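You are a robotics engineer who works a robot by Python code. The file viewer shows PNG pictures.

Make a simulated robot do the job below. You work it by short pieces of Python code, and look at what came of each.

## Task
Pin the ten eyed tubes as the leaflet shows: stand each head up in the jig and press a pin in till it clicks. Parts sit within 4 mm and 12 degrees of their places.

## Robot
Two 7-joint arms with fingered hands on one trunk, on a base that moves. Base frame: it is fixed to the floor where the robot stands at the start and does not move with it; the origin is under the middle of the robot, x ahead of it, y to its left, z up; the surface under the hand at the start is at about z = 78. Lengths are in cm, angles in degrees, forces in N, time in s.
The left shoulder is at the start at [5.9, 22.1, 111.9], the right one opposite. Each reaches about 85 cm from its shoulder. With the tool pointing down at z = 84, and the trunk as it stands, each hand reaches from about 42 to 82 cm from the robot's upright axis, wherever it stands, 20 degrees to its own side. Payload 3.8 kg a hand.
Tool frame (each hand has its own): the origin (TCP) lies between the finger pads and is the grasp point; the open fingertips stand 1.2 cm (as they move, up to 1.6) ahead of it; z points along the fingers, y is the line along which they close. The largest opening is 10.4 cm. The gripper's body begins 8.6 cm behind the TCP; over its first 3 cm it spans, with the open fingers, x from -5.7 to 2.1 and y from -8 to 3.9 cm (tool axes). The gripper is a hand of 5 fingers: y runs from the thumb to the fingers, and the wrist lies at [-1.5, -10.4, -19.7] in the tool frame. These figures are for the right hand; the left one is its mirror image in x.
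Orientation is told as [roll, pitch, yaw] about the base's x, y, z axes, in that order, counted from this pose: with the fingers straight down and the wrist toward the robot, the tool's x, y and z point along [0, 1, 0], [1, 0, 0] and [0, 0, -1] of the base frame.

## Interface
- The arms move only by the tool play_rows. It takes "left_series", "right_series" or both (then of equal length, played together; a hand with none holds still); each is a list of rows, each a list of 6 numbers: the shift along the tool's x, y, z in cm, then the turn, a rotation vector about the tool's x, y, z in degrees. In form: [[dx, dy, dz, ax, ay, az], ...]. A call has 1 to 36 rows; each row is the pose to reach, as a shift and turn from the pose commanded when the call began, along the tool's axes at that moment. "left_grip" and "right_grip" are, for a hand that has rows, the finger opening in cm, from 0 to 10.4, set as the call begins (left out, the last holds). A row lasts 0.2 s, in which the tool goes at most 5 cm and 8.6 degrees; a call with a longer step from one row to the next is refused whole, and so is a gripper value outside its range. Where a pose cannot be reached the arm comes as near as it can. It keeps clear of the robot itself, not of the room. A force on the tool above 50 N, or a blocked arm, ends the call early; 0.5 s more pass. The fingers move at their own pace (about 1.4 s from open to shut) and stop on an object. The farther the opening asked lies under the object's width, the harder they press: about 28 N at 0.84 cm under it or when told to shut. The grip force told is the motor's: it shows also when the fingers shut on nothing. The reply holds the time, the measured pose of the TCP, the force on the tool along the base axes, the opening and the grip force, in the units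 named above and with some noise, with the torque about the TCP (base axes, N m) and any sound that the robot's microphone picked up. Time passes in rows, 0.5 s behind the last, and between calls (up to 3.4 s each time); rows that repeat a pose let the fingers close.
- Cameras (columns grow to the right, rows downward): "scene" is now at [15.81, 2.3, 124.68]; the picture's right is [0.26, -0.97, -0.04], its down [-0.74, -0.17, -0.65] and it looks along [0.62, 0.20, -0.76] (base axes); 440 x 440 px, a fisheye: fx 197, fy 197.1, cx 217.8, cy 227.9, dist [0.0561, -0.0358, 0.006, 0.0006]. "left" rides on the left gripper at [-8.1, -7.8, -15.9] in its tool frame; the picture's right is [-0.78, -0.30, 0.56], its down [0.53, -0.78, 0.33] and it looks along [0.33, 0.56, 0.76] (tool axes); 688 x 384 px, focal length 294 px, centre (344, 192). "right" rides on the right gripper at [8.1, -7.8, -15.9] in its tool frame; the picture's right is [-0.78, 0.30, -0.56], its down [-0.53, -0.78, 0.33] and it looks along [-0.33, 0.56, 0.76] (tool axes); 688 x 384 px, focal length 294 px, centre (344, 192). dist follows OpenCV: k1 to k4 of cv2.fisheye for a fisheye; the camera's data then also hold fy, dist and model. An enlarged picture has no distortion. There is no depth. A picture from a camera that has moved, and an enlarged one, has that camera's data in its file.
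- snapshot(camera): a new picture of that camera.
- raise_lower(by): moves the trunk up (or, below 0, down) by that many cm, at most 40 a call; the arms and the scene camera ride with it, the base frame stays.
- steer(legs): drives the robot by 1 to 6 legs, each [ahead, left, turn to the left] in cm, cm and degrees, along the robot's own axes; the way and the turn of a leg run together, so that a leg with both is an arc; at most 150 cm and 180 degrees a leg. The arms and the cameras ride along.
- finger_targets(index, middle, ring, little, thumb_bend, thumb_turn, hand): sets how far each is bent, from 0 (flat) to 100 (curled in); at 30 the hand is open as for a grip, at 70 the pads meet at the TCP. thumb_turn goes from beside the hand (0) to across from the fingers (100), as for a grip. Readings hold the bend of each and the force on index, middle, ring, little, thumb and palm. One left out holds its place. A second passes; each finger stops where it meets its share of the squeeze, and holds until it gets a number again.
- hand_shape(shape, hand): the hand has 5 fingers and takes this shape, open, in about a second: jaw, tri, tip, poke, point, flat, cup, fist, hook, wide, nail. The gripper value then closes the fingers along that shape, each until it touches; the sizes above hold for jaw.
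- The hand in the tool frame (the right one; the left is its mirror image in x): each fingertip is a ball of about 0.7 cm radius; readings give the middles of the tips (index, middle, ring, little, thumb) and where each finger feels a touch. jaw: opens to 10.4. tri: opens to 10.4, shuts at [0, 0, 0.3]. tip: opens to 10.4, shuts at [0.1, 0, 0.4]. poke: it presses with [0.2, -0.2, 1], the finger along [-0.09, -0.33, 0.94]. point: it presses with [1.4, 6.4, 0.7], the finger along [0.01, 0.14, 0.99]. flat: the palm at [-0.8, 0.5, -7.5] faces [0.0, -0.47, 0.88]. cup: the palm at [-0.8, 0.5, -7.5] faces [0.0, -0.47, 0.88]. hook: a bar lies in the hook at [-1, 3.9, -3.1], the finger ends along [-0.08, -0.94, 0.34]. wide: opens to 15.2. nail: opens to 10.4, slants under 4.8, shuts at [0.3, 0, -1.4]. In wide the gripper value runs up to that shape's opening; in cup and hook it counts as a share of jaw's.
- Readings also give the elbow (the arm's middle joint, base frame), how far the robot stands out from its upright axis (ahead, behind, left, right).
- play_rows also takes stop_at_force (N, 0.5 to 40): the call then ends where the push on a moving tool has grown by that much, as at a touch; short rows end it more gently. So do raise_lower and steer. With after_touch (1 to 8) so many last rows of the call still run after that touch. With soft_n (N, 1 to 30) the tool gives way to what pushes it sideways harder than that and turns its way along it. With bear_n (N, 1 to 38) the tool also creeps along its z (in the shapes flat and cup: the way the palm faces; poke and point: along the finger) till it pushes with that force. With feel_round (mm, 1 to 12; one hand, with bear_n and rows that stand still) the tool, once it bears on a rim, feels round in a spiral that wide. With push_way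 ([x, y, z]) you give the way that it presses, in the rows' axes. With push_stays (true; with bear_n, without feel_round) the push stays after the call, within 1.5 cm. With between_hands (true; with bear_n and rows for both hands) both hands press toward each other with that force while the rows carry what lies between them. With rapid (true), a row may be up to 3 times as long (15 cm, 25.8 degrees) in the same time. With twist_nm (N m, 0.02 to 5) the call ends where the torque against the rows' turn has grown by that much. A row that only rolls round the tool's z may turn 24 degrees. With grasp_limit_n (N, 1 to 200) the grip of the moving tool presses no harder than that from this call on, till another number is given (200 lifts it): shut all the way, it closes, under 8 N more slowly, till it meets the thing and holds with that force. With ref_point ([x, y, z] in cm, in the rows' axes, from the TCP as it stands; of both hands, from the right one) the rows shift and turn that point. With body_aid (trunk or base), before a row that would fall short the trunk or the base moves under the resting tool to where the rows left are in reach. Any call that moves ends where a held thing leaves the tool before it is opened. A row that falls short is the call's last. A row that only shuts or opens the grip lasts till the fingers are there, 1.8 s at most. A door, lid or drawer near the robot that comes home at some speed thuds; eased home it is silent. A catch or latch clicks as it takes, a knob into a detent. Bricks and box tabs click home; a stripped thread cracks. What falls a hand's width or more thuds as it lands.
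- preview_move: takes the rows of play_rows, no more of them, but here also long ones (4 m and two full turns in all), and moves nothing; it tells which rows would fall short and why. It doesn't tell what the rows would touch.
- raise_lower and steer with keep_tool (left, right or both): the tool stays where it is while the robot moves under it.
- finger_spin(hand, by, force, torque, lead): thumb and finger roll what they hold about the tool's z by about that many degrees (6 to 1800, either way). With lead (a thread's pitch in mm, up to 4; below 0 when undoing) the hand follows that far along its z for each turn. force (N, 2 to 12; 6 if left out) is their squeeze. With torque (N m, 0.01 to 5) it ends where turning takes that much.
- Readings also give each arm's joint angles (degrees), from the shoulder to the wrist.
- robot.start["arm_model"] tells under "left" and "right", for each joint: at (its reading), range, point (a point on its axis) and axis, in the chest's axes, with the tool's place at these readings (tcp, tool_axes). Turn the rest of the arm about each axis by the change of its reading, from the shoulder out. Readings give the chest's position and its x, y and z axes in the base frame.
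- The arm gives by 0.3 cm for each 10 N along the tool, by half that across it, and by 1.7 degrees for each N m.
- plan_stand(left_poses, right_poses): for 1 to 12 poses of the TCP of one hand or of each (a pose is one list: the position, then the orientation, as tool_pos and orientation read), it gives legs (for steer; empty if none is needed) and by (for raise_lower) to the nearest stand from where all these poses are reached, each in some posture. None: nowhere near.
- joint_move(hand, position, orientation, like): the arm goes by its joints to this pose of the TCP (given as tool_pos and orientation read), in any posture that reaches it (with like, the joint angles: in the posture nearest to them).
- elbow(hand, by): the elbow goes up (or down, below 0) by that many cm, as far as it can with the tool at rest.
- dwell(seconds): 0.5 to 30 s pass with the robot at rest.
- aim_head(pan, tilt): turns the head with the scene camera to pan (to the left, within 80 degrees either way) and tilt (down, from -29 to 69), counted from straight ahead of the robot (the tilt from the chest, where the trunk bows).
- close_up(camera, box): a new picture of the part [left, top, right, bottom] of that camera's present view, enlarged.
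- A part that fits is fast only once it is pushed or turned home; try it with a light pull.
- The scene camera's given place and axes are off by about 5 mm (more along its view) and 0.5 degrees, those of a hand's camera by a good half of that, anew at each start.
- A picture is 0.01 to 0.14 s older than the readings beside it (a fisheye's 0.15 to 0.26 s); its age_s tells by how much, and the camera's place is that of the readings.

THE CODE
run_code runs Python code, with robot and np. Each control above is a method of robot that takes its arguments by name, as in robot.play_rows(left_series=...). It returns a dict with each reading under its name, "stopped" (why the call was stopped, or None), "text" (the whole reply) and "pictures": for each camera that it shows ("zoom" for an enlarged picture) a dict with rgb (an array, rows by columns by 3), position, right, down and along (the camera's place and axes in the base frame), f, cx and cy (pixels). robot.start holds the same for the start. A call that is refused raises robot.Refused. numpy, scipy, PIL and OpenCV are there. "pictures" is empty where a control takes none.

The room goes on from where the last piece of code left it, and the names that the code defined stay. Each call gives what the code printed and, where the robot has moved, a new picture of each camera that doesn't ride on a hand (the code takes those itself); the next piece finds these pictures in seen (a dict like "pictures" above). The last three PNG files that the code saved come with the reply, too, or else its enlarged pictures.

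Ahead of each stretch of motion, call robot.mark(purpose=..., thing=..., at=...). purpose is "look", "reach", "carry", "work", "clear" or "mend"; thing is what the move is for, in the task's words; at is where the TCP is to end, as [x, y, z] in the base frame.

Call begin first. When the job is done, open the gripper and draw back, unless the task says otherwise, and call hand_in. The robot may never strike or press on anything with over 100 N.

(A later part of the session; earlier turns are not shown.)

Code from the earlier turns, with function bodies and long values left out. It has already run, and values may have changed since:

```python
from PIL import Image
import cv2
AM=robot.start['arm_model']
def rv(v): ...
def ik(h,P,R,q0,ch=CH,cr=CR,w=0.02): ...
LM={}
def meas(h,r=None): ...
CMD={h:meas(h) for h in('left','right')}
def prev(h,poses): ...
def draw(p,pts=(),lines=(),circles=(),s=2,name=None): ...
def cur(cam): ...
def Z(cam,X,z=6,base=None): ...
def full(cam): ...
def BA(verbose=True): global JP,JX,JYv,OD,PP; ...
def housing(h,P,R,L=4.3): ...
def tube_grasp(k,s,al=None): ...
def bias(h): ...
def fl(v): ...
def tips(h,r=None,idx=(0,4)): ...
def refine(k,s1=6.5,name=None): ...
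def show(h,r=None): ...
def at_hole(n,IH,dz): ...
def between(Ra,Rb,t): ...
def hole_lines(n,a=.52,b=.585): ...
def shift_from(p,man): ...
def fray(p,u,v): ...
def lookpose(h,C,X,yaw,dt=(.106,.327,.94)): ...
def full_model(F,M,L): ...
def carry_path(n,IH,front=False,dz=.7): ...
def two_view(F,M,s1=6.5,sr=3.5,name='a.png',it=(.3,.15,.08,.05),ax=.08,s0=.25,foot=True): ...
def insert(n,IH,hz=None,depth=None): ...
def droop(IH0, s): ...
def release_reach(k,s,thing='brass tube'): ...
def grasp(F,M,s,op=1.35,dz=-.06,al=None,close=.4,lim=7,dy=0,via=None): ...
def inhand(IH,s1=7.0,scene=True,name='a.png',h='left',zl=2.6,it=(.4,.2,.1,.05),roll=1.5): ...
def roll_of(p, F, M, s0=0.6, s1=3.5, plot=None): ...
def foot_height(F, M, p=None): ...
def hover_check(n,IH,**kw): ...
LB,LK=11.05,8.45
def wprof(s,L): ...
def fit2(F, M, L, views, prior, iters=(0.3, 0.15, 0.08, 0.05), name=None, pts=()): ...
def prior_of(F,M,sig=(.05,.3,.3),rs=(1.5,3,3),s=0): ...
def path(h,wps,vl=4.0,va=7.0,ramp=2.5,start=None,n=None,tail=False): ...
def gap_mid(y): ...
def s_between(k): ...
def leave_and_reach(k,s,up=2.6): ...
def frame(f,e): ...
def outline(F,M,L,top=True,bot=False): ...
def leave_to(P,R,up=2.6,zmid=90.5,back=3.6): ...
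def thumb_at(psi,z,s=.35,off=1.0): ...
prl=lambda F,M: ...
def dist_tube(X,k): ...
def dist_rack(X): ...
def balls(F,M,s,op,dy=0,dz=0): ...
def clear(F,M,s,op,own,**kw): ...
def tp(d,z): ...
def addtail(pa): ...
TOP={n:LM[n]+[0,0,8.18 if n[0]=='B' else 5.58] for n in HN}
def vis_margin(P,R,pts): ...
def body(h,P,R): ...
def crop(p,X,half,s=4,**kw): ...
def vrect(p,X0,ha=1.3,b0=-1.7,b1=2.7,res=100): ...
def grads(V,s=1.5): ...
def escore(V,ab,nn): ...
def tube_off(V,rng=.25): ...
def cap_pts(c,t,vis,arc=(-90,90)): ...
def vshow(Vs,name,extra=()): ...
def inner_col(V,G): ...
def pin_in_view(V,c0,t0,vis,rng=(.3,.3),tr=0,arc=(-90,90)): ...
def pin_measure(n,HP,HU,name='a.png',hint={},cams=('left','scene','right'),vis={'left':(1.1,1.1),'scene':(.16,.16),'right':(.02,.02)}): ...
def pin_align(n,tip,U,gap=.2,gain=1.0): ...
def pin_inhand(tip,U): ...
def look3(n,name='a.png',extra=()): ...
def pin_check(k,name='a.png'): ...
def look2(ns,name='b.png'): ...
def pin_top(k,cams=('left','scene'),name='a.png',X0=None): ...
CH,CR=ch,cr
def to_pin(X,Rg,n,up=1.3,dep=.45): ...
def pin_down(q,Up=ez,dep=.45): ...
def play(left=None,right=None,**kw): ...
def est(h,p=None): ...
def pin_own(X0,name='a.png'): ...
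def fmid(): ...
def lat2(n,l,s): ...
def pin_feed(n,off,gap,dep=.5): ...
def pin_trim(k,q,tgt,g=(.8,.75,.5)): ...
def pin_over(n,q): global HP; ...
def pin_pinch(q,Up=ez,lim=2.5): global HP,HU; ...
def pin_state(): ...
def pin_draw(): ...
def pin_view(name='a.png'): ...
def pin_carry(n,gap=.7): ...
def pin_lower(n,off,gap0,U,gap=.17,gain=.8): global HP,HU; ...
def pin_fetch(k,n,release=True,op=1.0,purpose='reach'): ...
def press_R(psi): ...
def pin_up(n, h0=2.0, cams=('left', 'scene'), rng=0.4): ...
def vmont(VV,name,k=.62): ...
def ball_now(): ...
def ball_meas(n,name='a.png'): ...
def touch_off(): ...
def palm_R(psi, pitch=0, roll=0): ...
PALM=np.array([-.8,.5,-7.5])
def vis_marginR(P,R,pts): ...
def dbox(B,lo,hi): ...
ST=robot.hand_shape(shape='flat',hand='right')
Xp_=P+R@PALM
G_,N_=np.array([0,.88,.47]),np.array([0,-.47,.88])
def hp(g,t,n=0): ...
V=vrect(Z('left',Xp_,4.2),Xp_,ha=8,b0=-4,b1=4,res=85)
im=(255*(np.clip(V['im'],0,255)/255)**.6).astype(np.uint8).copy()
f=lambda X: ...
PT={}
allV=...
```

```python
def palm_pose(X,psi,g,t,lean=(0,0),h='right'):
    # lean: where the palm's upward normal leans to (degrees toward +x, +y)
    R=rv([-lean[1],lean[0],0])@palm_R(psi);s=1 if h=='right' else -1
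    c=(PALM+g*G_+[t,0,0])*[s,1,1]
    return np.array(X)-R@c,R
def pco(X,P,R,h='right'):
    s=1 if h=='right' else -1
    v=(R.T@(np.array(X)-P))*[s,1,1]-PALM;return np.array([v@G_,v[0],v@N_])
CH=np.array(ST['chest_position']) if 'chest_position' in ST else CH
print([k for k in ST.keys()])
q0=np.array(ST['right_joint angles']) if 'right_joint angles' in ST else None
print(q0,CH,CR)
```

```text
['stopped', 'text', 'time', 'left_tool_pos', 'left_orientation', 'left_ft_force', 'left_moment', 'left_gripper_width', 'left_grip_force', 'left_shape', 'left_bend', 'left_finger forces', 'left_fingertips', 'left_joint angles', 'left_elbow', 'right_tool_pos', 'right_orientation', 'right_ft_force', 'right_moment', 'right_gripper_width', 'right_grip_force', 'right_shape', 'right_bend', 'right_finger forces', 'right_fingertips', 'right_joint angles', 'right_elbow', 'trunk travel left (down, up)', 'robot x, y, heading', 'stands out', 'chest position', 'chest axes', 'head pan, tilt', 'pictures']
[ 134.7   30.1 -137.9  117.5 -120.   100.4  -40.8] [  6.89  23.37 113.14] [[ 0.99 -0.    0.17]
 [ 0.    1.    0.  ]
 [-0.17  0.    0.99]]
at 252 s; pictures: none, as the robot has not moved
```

```python
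CH=np.array(ST['chest position']);CR=np.array(ST['chest axes']).T
print(AM['right']['range'])
for psi in (-45,-50,-55):
    q=q0
    for n in ['B0','B1','B2','B3','B4']:
        P,R=palm_pose(TOP[n]+[0,0,1.0],psi,0.8,-3.2,lean=(-2,-5))
        q,e,mar,el=ik('right',P,R,q,CH,CR)
        print(psi,n,P,q.round(0),round(e,2),round(mar,1),el)
P,R=palm_pose(TOP['B0']+[0,0,1.0],-50,0.8,-3.2,lean=(-2,-5))
for k in range(-4,5): print(k,pco(TOP['B0']+[-.1*k,-4.6*k,1.0 if k<=0 else 2.15],P,R))
print(body('right',P,R));print(body('left',*CMD['left']))
```

```text
[[-66.0, 170.0], [-23.0, 147.0], [-147.0, 147.0], [2.0, 144.0], [-164.0, 164.0], [-115.0, 115.0], [-172.0, 172.0]]
-45 B0 [60.05 24.68 84.68] [ 107.   -8. -123.   81. -123.  101.  -39.] 0.0 13.5 [ 39.21   7.97 114.48]
-45 B1 [59.95 20.08 84.68] [ 111.   -2. -127.   90. -123.   99.  -36.] 0.0 15.8 [ 39.59   4.54 116.43]
-45 B2 [59.85 15.48 84.68] [ 114.    5. -129.   98. -125.   97.  -34.] 0.0 17.6 [ 39.55   0.91 117.74]
-45 B3 [59.75 10.88 84.68] [ 116.   13. -131.  105. -129.   96.  -34.] 0.0 15.5 [ 39.1   -3.15 118.31]
-45 B4 [59.64  6.28 84.68] [ 115.   22. -132.  110. -135.   96.  -36.] 0.0 14.7 [ 38.05  -7.8  117.94]
-50 B0 [60.14 24.29 84.65] [ 106.  -10. -123.   77. -120.  103.  -39.] 0.0 11.6 [ 39.06   8.71 113.96]
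-50 B1 [60.04 19.69 84.65] [ 111.   -3. -126.   87. -119.  101.  -35.] 0.0 14.1 [ 39.55   5.27 116.03]
-50 B2 [59.94 15.09 84.65] [ 113.    4. -129.   95. -120.   99.  -33.] 0.0 16.1 [ 39.6    1.68 117.47]
-50 B3 [59.83 10.49 84.65] [ 115.   11. -131.  101. -124.   98.  -32.] 0.0 15.8 [ 39.24  -2.26 118.2 ]
-50 B4 [59.73  5.89 84.65] [ 116.   20. -132.  107. -130.   97.  -34.] 0.0 14.7 [ 38.35  -6.72 118.09]
-55 B0 [60.19 23.89 84.62] [ 105.  -11. -122.   72. -117.  105.  -38.] 0.0 9.6 [ 38.89   9.44 113.39]
-55 B1 [60.09 19.29 84.62] [ 110.   -5. -126.   83. -116.  103.  -35.] 0.0 12.3 [ 39.5    5.97 115.6 ]
-55 B2 [59.99 14.69 84.62] [ 113.    2. -129.   91. -117.  100.  -32.] 0.0 14.6 [ 39.64   2.4  117.15]
-55 B3 [59.89 10.09 84.62] [ 115.   10. -131.   98. -120.   99.  -32.] 0.0 16.0 [ 39.37  -1.46 118.03]
-55 B4 [59.79  5.49 84.62] [ 115.   18. -132.  103. -125.   98.  -32.] 0.0 14.8 [ 38.61  -5.75 118.12]
-4 [-12.97   8.87   1.61]
-3 [-9.53  5.85  1.21]
-2 [-6.09  2.83  0.81]
-1 [-2.65 -0.18  0.4 ]
0 [ 0.8 -3.2 -0. ]
1 [ 4.19 -6.12 -1.55]
2 [ 7.63 -9.14 -1.95]
3 [ 11.07 -12.15  -2.35]
4 [ 14.51 -15.17  -2.76]
[[60.14 24.29 84.65]
 [60.46 23.27 89.54]
 [56.73 21.28 91.01]
 [55.93 28.85 88.33]
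 [53.83 27.55 93.52]
 [46.68 36.34 97.77]
 [56.35 39.85 97.26]
 [50.29 31.54 95.4 ]
 [51.13 38.02 98.12]]
[[ 58.85  39.02  87.19]
 [ 56.37  37.62  91.3 ]
 [ 59.07  37.59  94.87]
 [ 57.78  44.77  91.41]
 [ 56.96  44.28  97.08]
 [ 55.78  55.09 102.38]
 [ 47.68  53.49  96.21]
 [ 56.66  49.34  99.59]
 [ 51.71  54.37 100.01]]
at 252 s; pictures: none, as the robot has not moved
```

```python
GT=(0.8,-3.1);LEAN=(-4,-4)
Pq,Rq=palm_pose(PT['B0']+[0,0,1.2],-50,*GT,lean=LEAN)
wr=[(Pq+[0,-9,4.0],Rq),(Pq+[0,-1.5,2.2],Rq),(Pq,Rq)]
pr=path('right',wr,vl=3.2,tail=True)
PL,RL=CMD['left']
pl=path('left',[(np.array([57.5,52.5,85.5]),RL)],vl=3.2)
pl=pl+[pl[-1]]*(len(pr)-len(pl))
print(len(pr),len(pl));prev('right',pr)
robot.mark(purpose='reach',thing='pin in the first brass tube',at=[float(v) for v in Pq])
r=play(left=pl,right=pr)
print(r['right_bend'],r['right_fingertips'])
pL=Z('left',TOP['B0']+[0,0,3],3.0);pS=Z('scene',TOP['B0']+[0,0,3],4)
P,R=est('right');print(pco(PT['B0'],P,R))
ln=[(hp(-6,-5),hp(3,-5)),(hp(3,-5),hp(3,3.1)),(hp(3,3.1),hp(-6,3.1)),(hp(-6,3.1),hp(-6,-5))]
a=draw(pL,pts=[hp(*GT)],lines=ln,s=2,name='a.png');b=draw(pS,pts=[hp(*GT)],lines=ln,s=2,name='b.png')
```

```text
13 13
13 every row is in reach
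right fingertips at the last pose, as now bent (base frame): [[65.0, 18.7, 93.6], [64.0, 16.5, 93.1], [61.6, 16.1, 92.3], [58.2, 16.5, 92.2], [64.5, 24.3, 94.2]]
t=255.1 left pos [57.43 52.45 85.41] err [-0.07 -0.05 -0.09] rot [ 0.13 -0.23 -0.09] F [-0.4, -0.5, -0.4] M [-0.02, 0.02, 0.01] w 1.88 g 0.1 stopped None
   > left joints allow a turn about the tool's z of: [90.0, -80.0]
   > right joints allow a turn about the tool's z of: [230.0, -120.0]
t=255.1 right pos [59.95 24.03 87.13] err [-0.04  0.14  0.04] rot [-0.17 -0.18  0.09] F [-0.4, -1.2, 0.2] M [0.01, 0.02, 0.01] w 0.0 g 0.1 stopped None
   > left joints allow a turn about the tool's z of: [90.0, -80.0]
   > right joints allow a turn about the tool's z of: [230.0, -120.0]
[0.0, 0.0, 0.0, 0.0, 70.0, 0.0] [[1.27, 9.57, -2.54], [-1.16, 10.67, -1.95], [-3.34, 9.8, -2.5], [-5.45, 7.57, -3.57], [4.07, 5.58, -4.71]]
[ 0.94 -3.24  1.18]
at 255 s; pictures: scene, a.png, b.png
```

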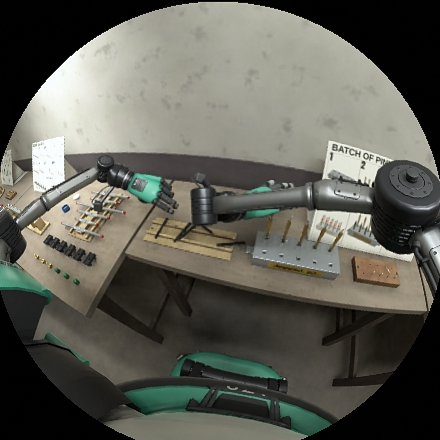

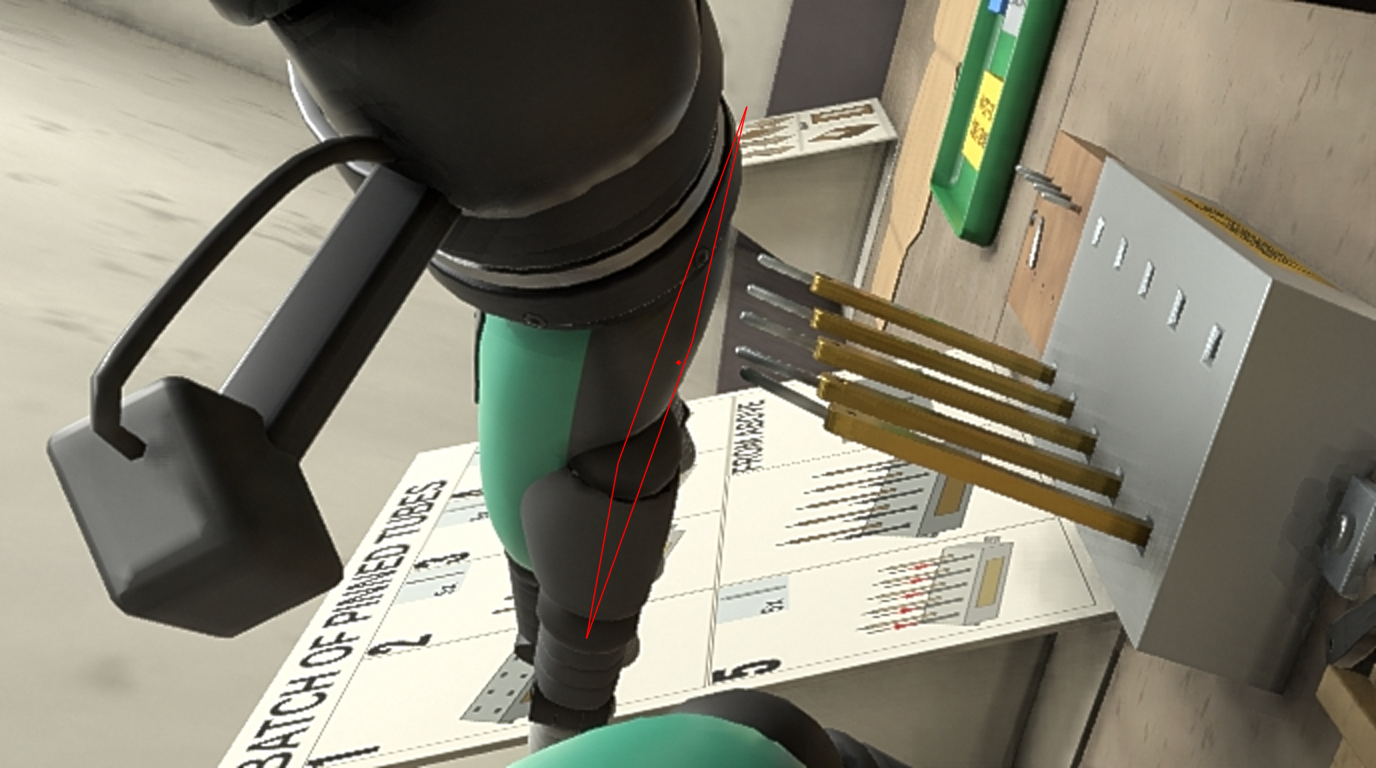

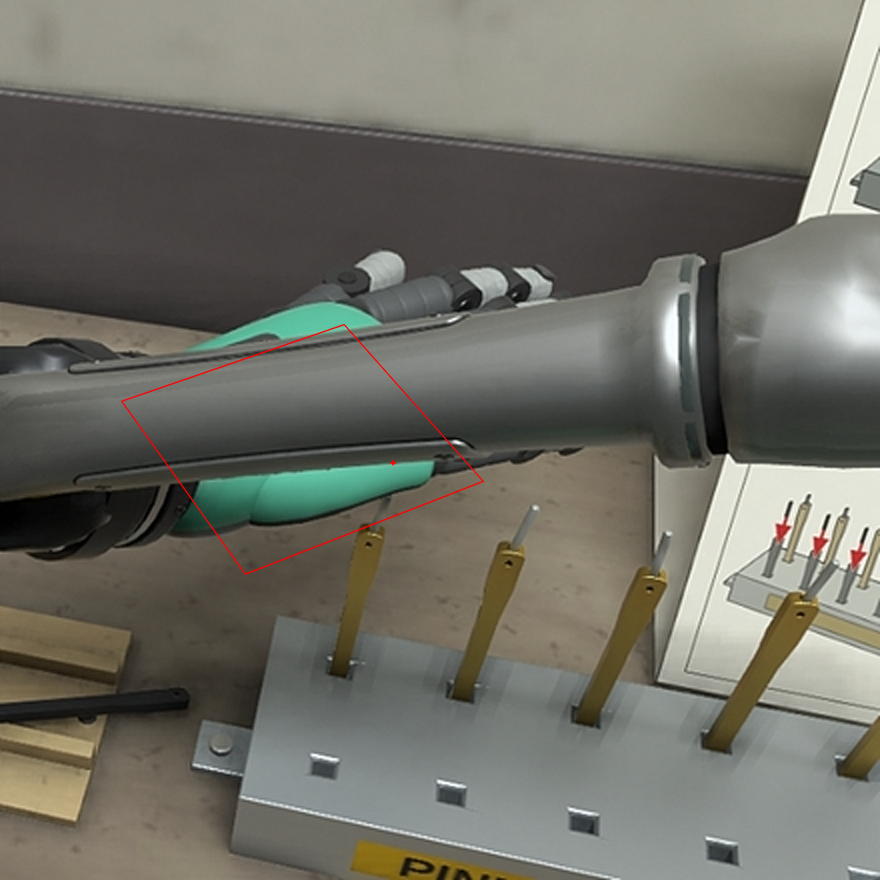

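```python
GT=(0.3,-2.6)
Pq,Rq=palm_pose(PT['B0']+[0,0,0.45],-50,*GT,lean=LEAN)
robot.mark(purpose='work',thing='pin in the first brass tube',at=[float(v) for v in Pq-[0,0,1.5]])
r=play(right=path('right',[(Pq,Rq)],vl=.6))
way=np.array([.12,.09,-1]);way/=np.linalg.norm(way)
r=play(right=[(Pq,Rq)]*3,bear_n=14,push_way=[float(v) for v in Rq.T@way])
print(r['right_finger forces'])
P,R=meas('right',r);print('tube top in palm coords',pco(TOP['B0'],P,R))
Vs=look3('B0','a.png')
pL=Z('left',TOP['B0']+[0,0,1],5.0);draw(pL,pts=[hp(*GT)],s=2,name='b.png');
```

```text
t=256.4 right pos [59.76 23.35 86.2 ] err [-0.17  0.16 -0.09] rot [-0.03 -0.19  0.03] F [-0.6, -0.1, -0.3] M [0.0, -0.01, -0.02] w 0.0 g 0.1 stopped None
   > right joints allow a turn about the tool's z of: [230.0, -120.0]
t=257.3 right pos [59.96 23.42 84.74] err [0. 0. 0.] rot [0. 0. 0.] F [-0.1, 0.0, 2.6] M [0.0, 0.1, -0.04] w 0.0 g 0.1 stopped None
   > left_mean force: [-0.14, 0.22, -0.1]
   > right_mean force: [0.13, 0.08, 0.31]
   > right joints allow a turn about the tool's z of: [230.0, -120.0]
[0.1, 0.1, 0.0, 0.1, 0.0, 2.0]
tube top in palm coords [ 0.51 -2.49  1.  ]
[np.float64(0.23), np.float64(-0.01), np.float64(0.2)]
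at 257 s; pictures: scene, a.png, b.png
```

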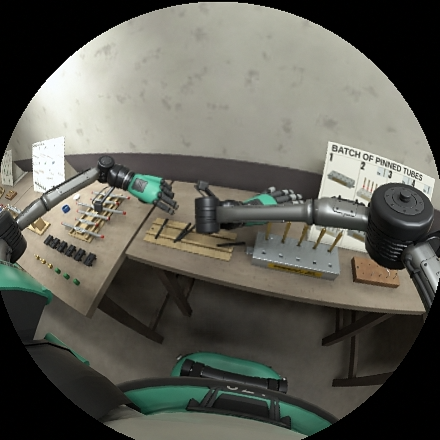

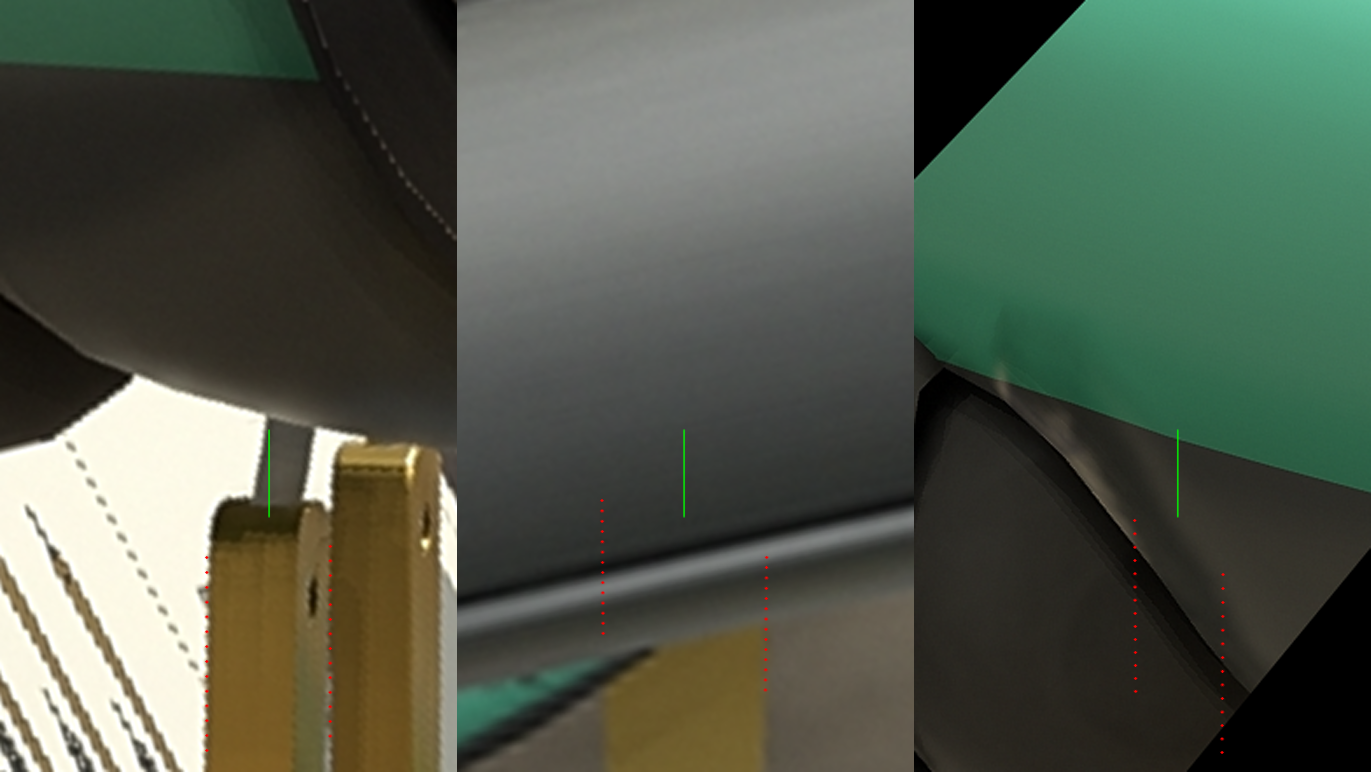

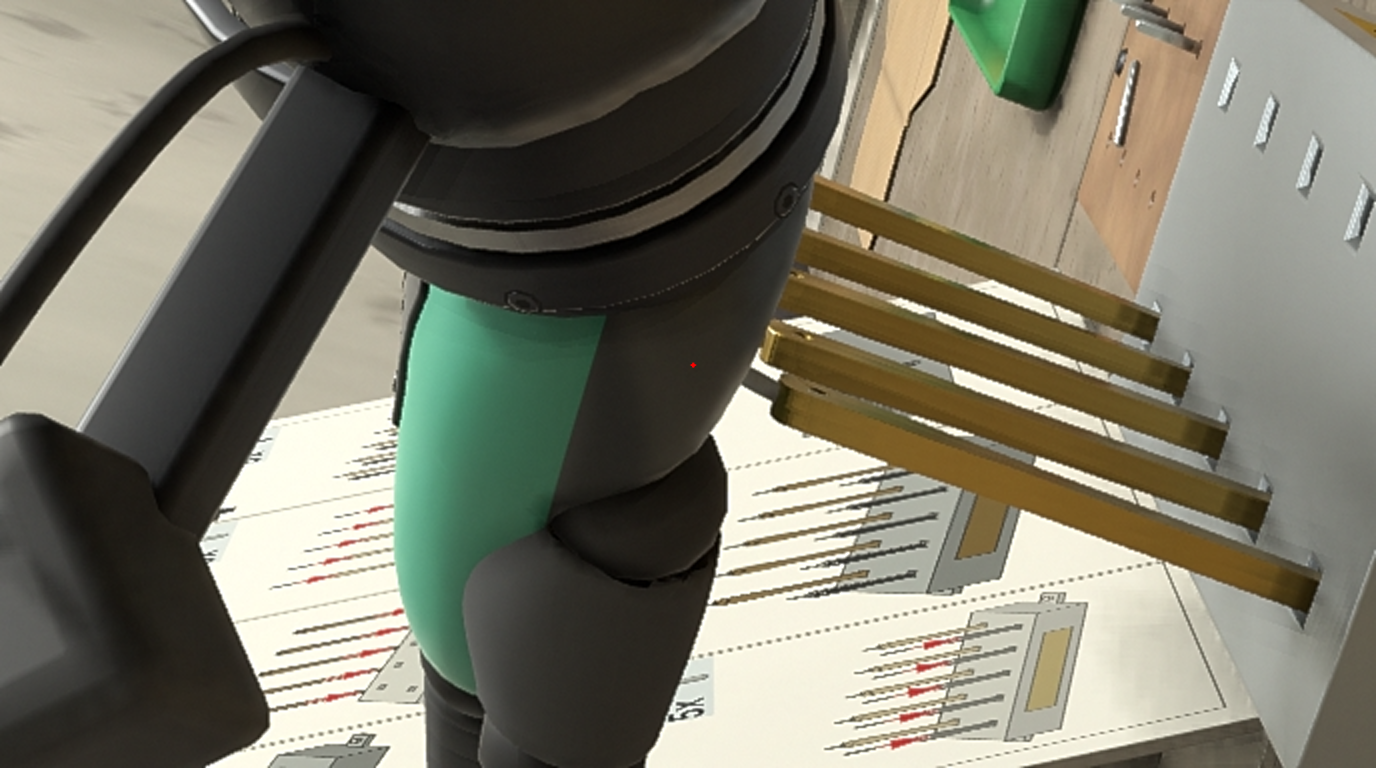

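```python
Pc,Rc=CMD['right']
r=play(right=[(Pc,Rc)]*6,bear_n=14,push_way=[float(v) for v in Rc.T@way])
print(r['right_finger forces']);print([l for l in r['text'].split('\n') if 'touch' in l or 'sound' in l or 'click' in l])
P,R=meas('right',r);print('tube top in palm coords',pco(TOP['B0'],P,R))
pL=Z('left',TOP['B0']+[0,0,1],6.0);draw(pL,pts=[hp(*GT)],s=2,name='b.png');
pS=Z('scene',TOP['B0']+[0,-3,0],6);draw(pS,s=2,name='a.png');
```

```text
t=259.1 right pos [60.12 23.62 83.92] err [0. 0. 0.] rot [0. 0. 0.] F [0.3, 0.3, 6.3] M [-0.05, 0.38, -0.01] w 0.0 g 0.1 stopped None
   > left_mean force: [0.0, -0.01, 0.03]
   > right_mean force: [-0.24, -0.29, 7.49]
   > right joints allow a turn about the tool's z of: [250.0, -120.0]
[0.0, 0.0, 0.0, 0.1, 0.0, 13.4]
[]
tube top in palm coords [ 0.53 -2.72  0.2 ]
at 259 s; pictures: scene, b.png, a.png
```

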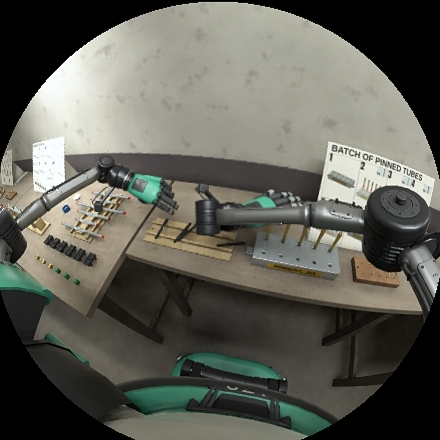

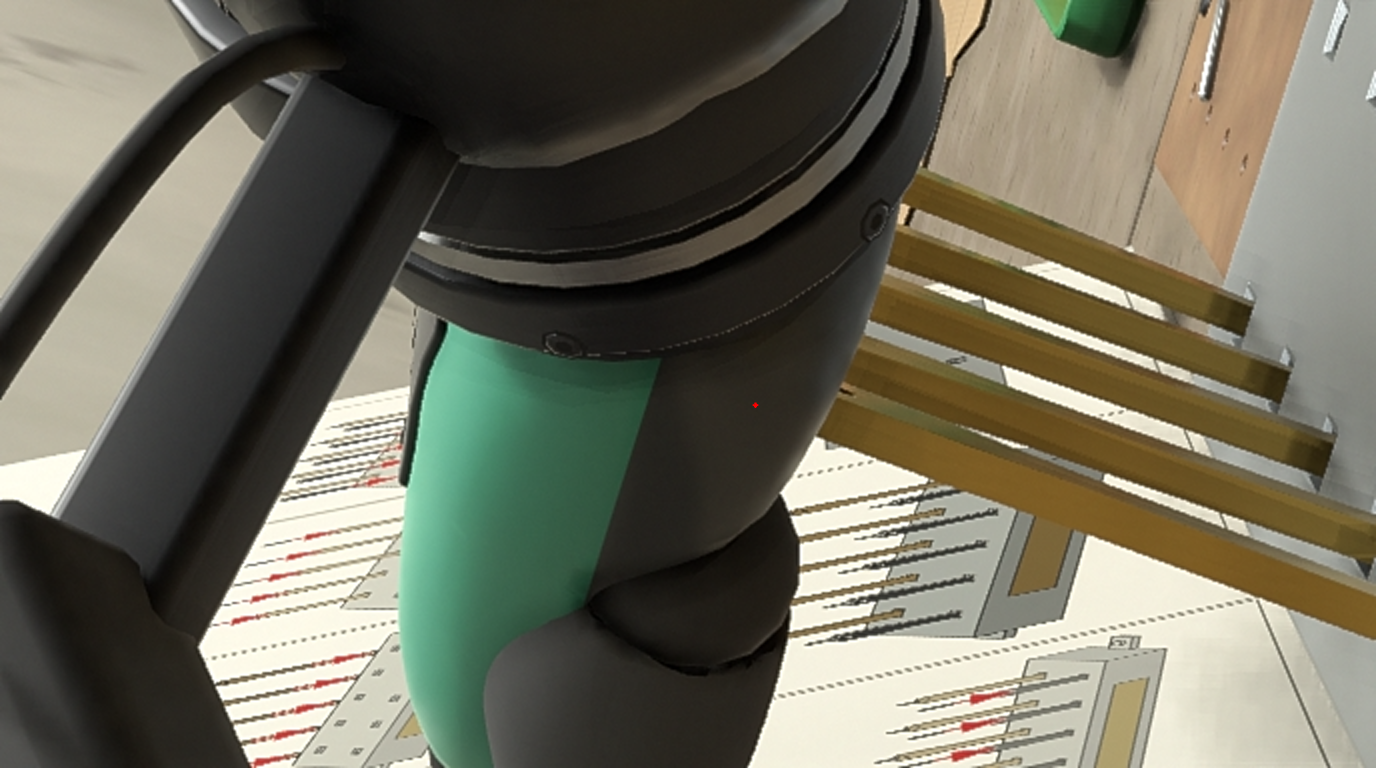

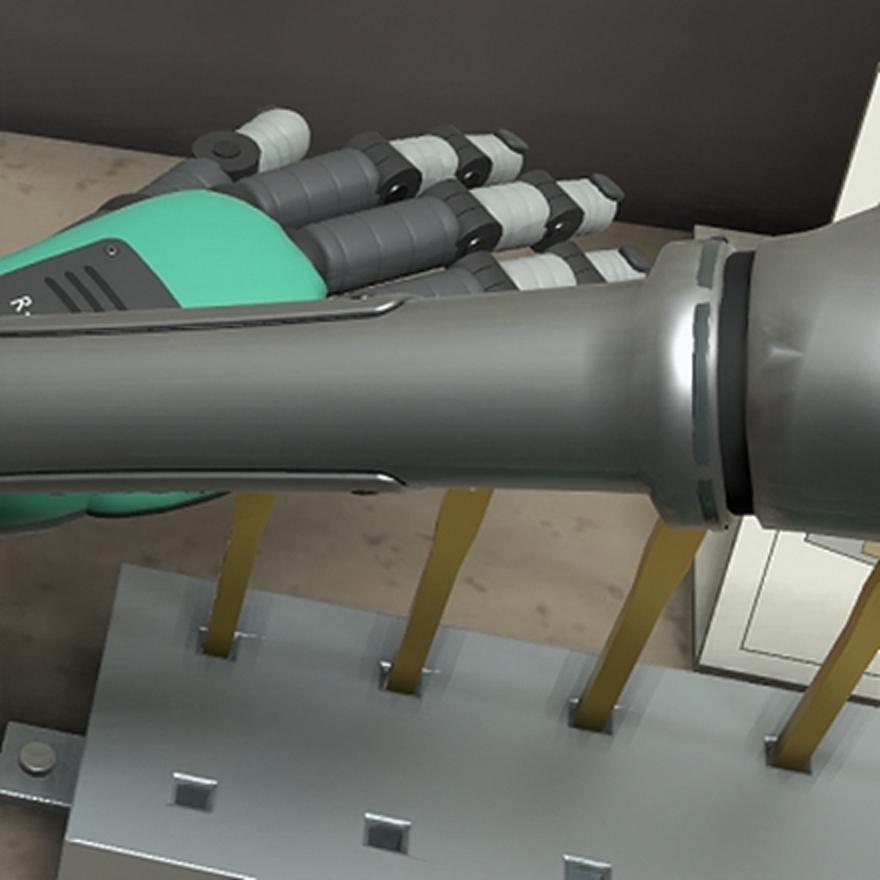

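```python
print(r['text']);print([k for k in r.keys()])
Vs=[]
for c in ('left','right'):
    p=Z(c,TOP['B0']+[0,-2,0],3);draw(p,pts=[TOP['B0'],TOP['B1']],s=2,name=c+'.png')
```

```text
time: 259.1
left_tool_pos: [57.38, 52.45, 85.42]
left_orientation: [28.7, -12.9, -108.7]
left_ft_force: [0.3, -0.6, -0.1]
left_mean force: [0.0, -0.01, 0.03]
left_moment: [-0.04, 0.02, 0.01]
left_gripper_width: 1.88
left_grip_force: 0.1
left_shape: tri
left_bend: [64.0, 64.0, 95.0, 96.0, 63.0, 100.0]
left_finger forces: [0.0, 0.0, 0.0, 0.1, 0.0, 0.1]
left_fingertips: [[-0.89, 1.6, 0.3], [0.88, 1.37, 0.3], [2.55, -0.72, -5.43], [3.6, -0.87, -6.19], [0.02, -1.58, 0.25]]
left_joint angles: [71.8, 70.5, -73.5, 82.4, 140.7, -67.6, -122.3]
left_elbow: [21.97, 72.02, 107.41]
right_tool_pos: [60.12, 23.62, 83.92]
right_orientation: [5.9, -27.4, -52.8]
right_ft_force: [0.3, 0.3, 6.3]
right_mean force: [-0.24, -0.29, 7.49]
right_moment: [-0.05, 0.38, -0.01]
right_gripper_width: 0.0
right_grip_force: 0.1
right_shape: flat
right_bend: [0.0, 0.0, 0.0, 0.0, 70.0, 0.0]
right_finger forces: [0.0, 0.0, 0.0, 0.1, 0.0, 13.4]
right_fingertips: [[1.27, 9.57, -2.54], [-1.16, 10.67, -1.95], [-3.34, 9.8, -2.5], [-5.45, 7.57, -3.57], [4.07, 5.58, -4.71]]
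right_joint angles: [94.0, -3.9, -111.0, 77.7, -139.6, 112.8, -44.6]
right_elbow: [39.64, 5.94, 108.28]
right joints allow a turn about the tool's z of: [250.0, -120.0]
trunk travel left (down, up): [-20.3, 25.4]
robot x, y, heading: [4.83, 23.08, 0.0]
stands out: [61.3, 36.2, 54.7, 35.6]
chest position: [6.75, 23.39, 113.04]
chest axes: [[0.986, 0.0001, -0.1665], [-0.0001, 1.0, -0.0002], [0.1665, 0.0002, 0.986]]
head pan, tilt: [15.0, 39.5]
['stopped', 'text', 'time', 'left_tool_pos', 'left_orientation', 'left_ft_force', 'left_mean force', 'left_moment', 'left_gripper_width', 'left_grip_force', 'left_shape', 'left_bend', 'left_finger forces', 'left_fingertips', 'left_joint angles', 'left_elbow', 'right_tool_pos', 'right_orientation', 'right_ft_force', 'right_mean force', 'right_moment', 'right_gripper_width', 'right_grip_force', 'right_shape', 'right_bend', 'right_finger forces', 'right_fingertips', 'right_joint angles', 'right_elbow', "right joints allow a turn about the tool's z of", 'trunk travel left (down, up)', 'robot x, y, heading', 'stands out', 'chest position', 'chest axes', 'head pan, tilt', 'pictures']
at 259 s; pictures: left.png, right.png
```

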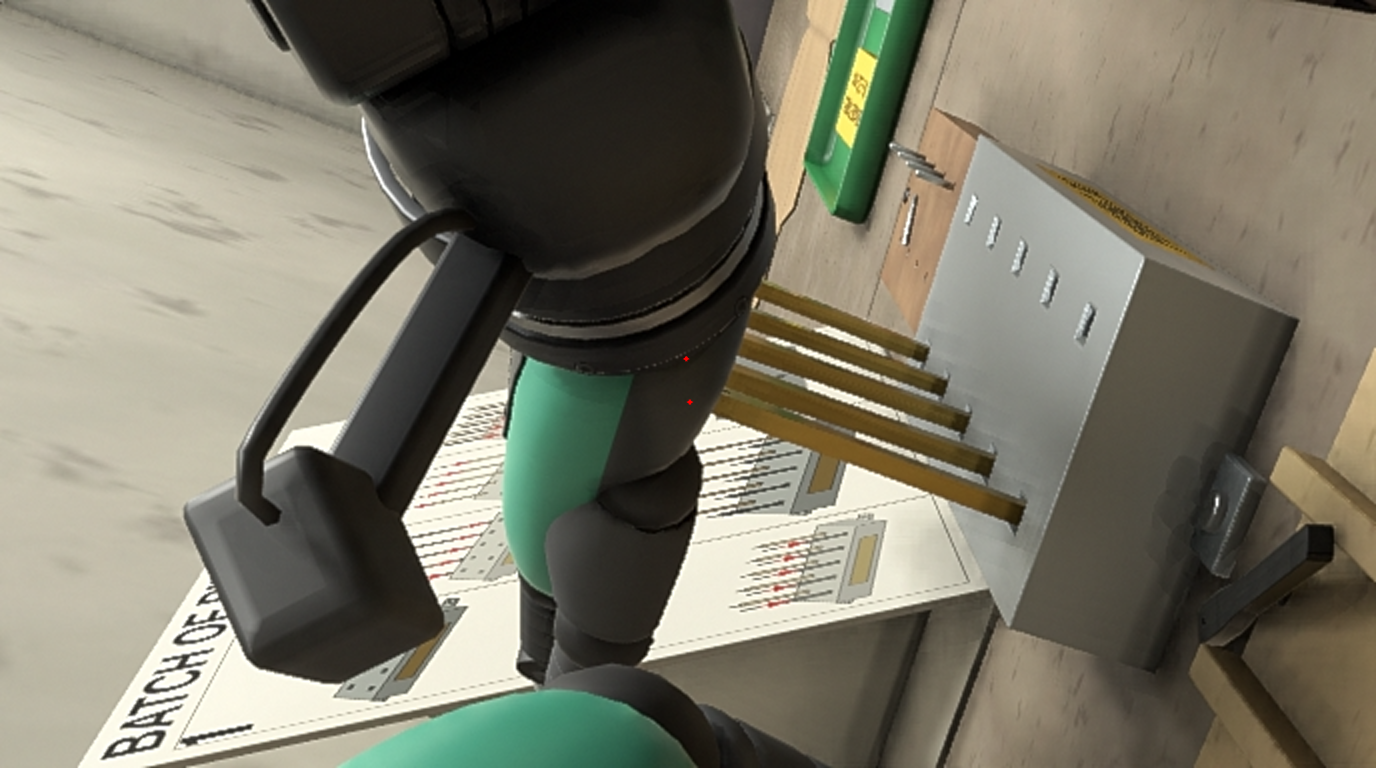

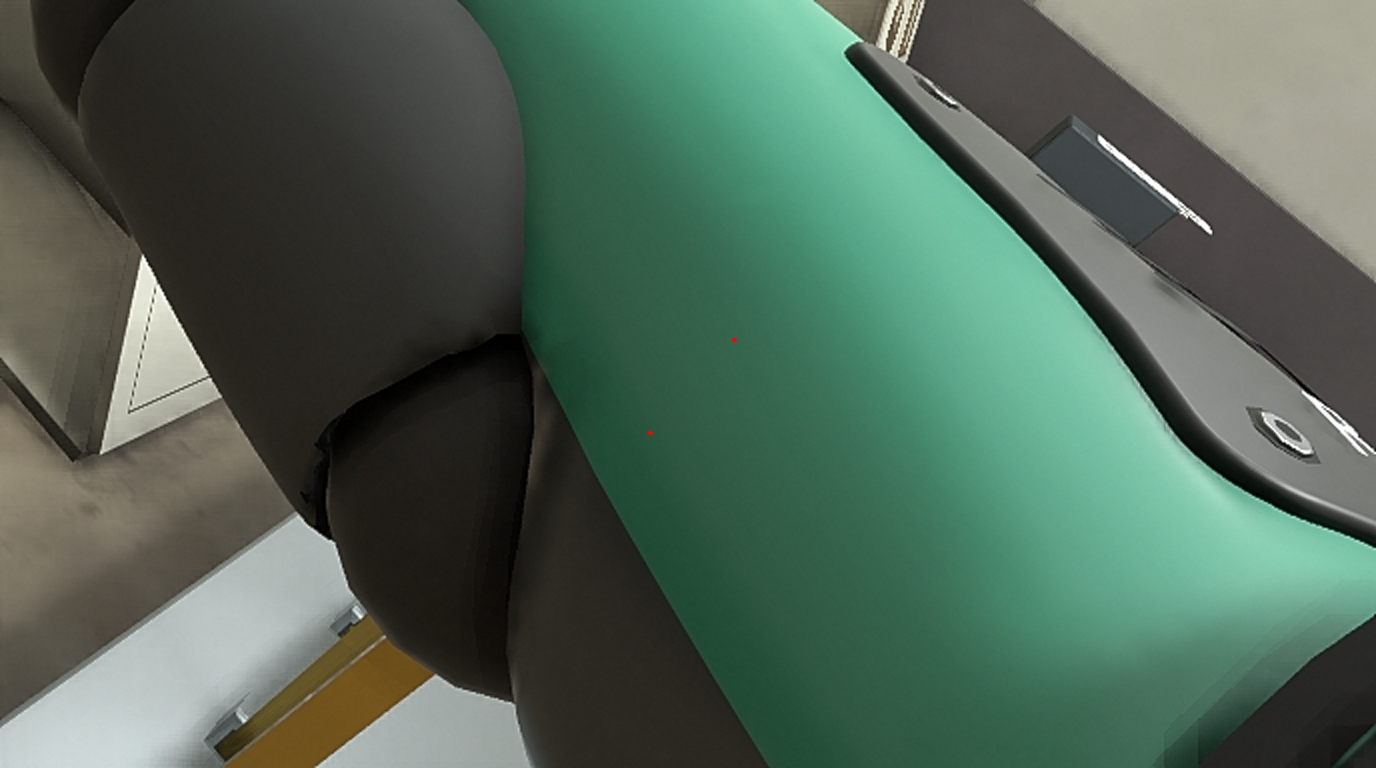

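```python
Pc,Rc=CMD['right']
r=play(right=[(Pc,Rc)]*6,bear_n=22,push_way=[float(v) for v in Rc.T@np.array([0,0,-1.])])
print(r['right_finger forces']);print([k for k in r.keys() if not k.startswith(('left_','right_'))])
P,R=meas('right',r);print('tube top in palm coords',pco(TOP['B0'],P,R))
pL=Z('left',TOP['B0']+[0,0,1],6.0);draw(pL,pts=[hp(*GT)],s=2,name='b.png');
```

```text
t=260.5 right pos [60.1  23.66 82.54] err [0. 0. 0.] rot [0. 0. 0.] F [-0.4, 0.2, 13.6] M [-0.16, 0.7, -0.03] w 0.0 g 0.1 stopped None
   > left_mean force: [-0.03, -0.28, 0.11]
   > right_mean force: [-0.03, 0.07, 8.99]
   > right joints allow a turn about the tool's z of: [70.0, -120.0]
   > heard: snap
[0.1, 0.1, 0.0, 2.2, 0.1, 15.6]
['stopped', 'text', 'time', "right joints allow a turn about the tool's z of", 'trunk travel left (down, up)', 'robot x, y, heading', 'stands out', 'chest position', 'chest axes', 'head pan, tilt', 'heard', 'pictures']
tube top in palm coords [ 0.56 -2.62 -1.16]
at 261 s; pictures: scene, b.png
```

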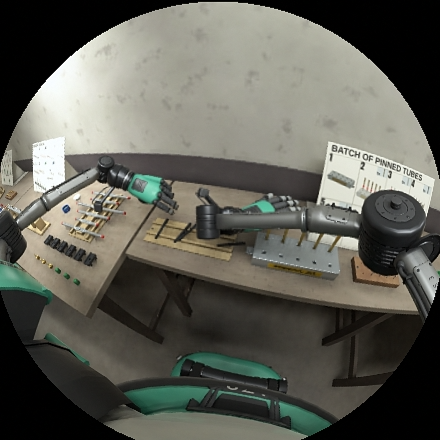

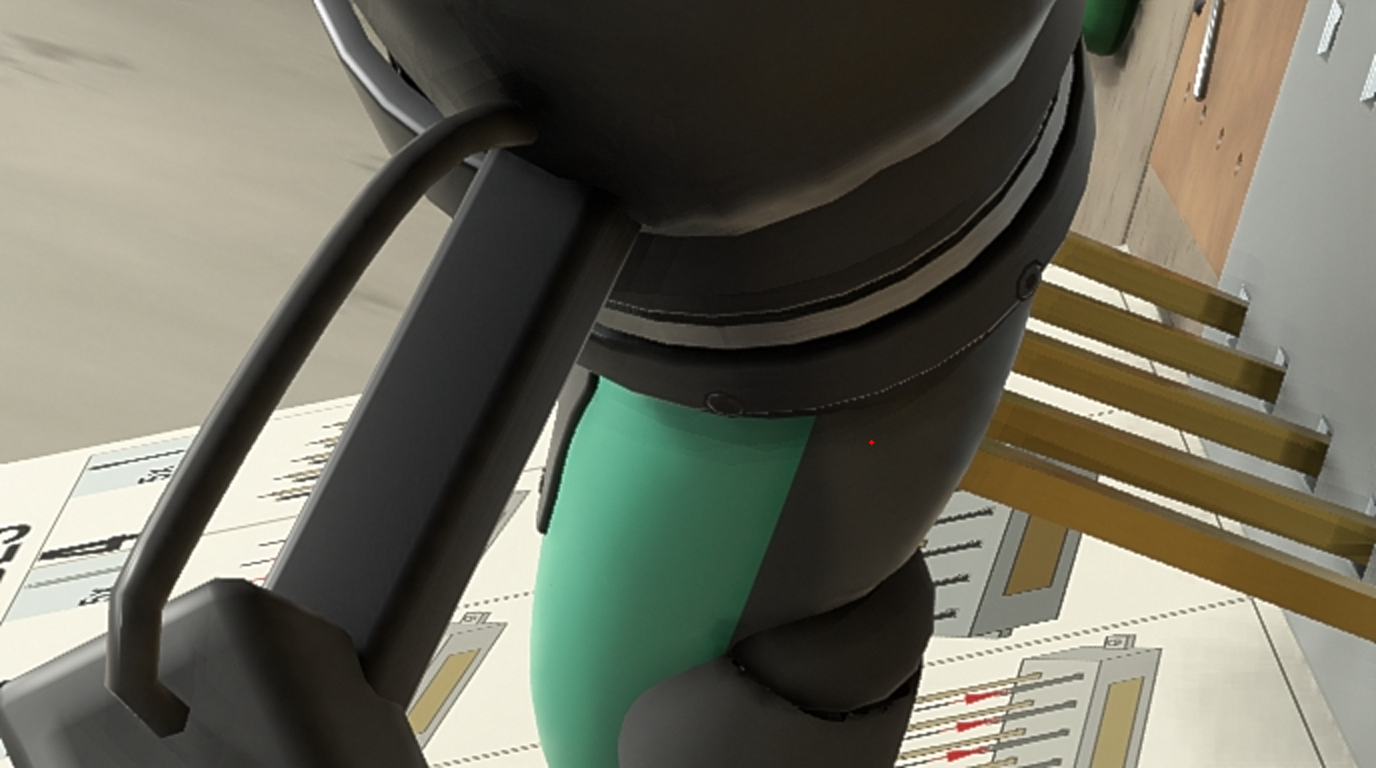

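```python
Pc,Rc=CMD['right']
Pu=Pc+[0,0,5.6]
robot.mark(purpose='clear',thing='pin in the first brass tube',at=[float(v) for v in Pu])
r=play(right=path('right',[(Pu,Rc)],vl=1.6,tail=True))
print(r['right_finger forces'],r['right_joint angles'],r['right_elbow'])
look2(['B0','B1','B2','B3','B4'],'b.png')
pL=Z('left',TOP['B0']+[0,0,1],6.0);draw(pL,s=2,name='a.png');
```

```text
t=262.4 right pos [60.07 23.59 87.34] err [-0.03 -0.07 -0.8 ] rot [ 0.43 -0.56 -0.03] F [-0.2, -0.4, -0.4] M [-0.01, -0.01, 0.0] w 0.0 g 0.1 stopped None
   > right joints allow a turn about the tool's z of: [230.0, -120.0]
[0.0, 0.0, 0.0, 0.1, 0.1, 5.4] [98.3, -2.6, -109.3, 81.4, -137.2, 115.0, -45.2] [39.91, 5.54, 110.37]
at 262 s; pictures: scene, b.png, a.png
```

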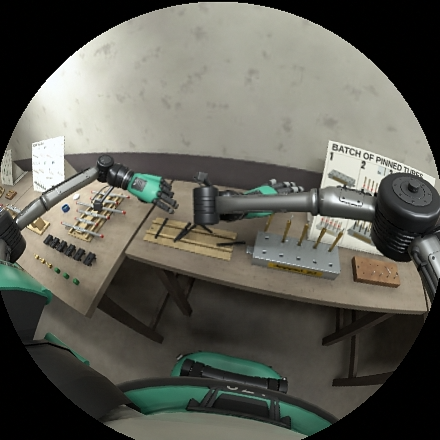

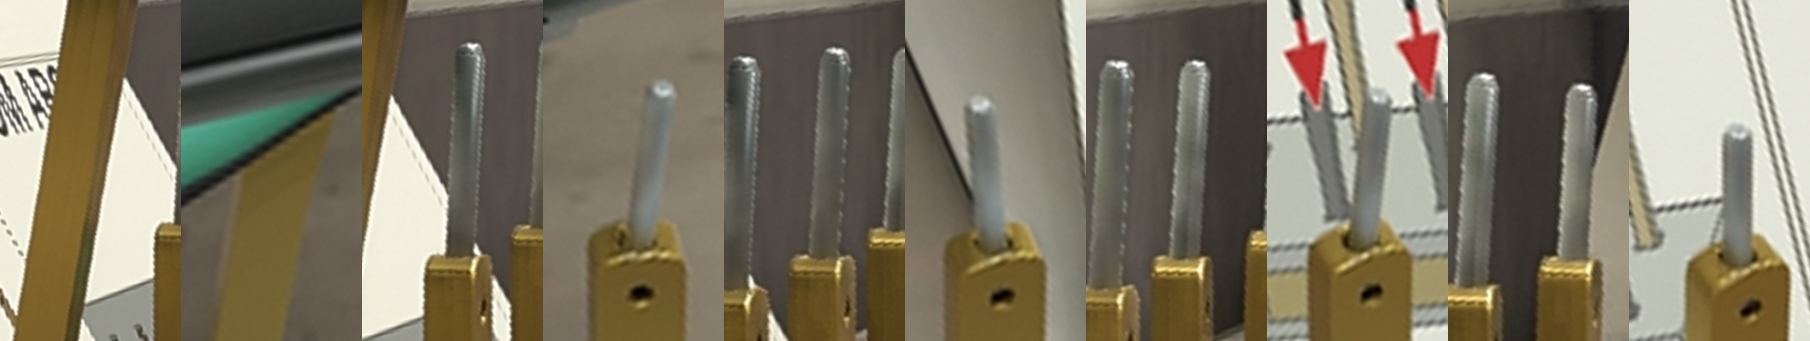

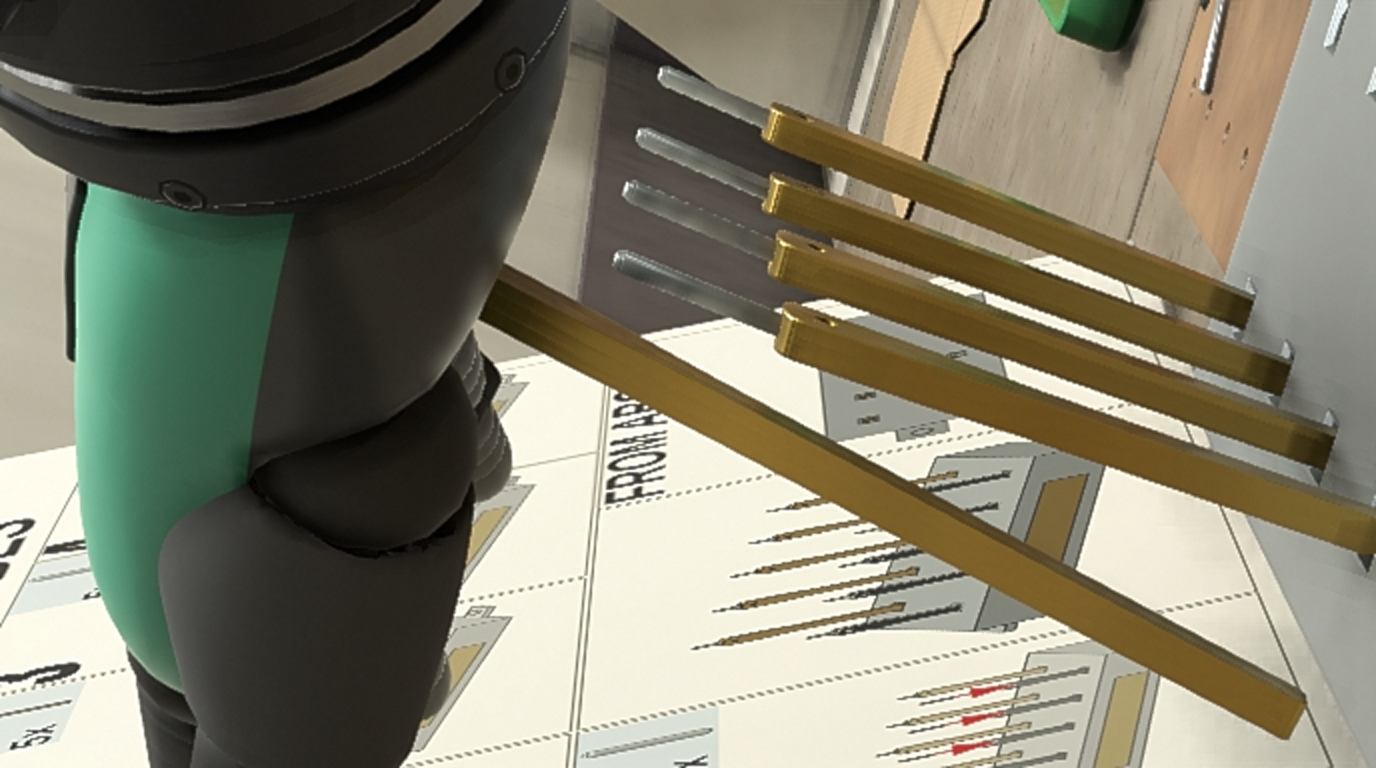

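```python
X=np.array([55.8,22.9,87.5])
pL=Z('left',X,3.5);pS=Z('scene',X,6);pR=Z('right',X,2.5)
draw(pL,pts=[LM['B0']],s=2,name='a.png');draw(pS,pts=[LM['B0']],s=2,name='b.png');draw(pR,pts=[LM['B0']],s=2,name='c.png')
print(LM['B0'],LB,LK)
```

```text
[55.36 22.89 82.06] 11.05 8.45
at 262 s; pictures: a.png, b.png, c.png
```

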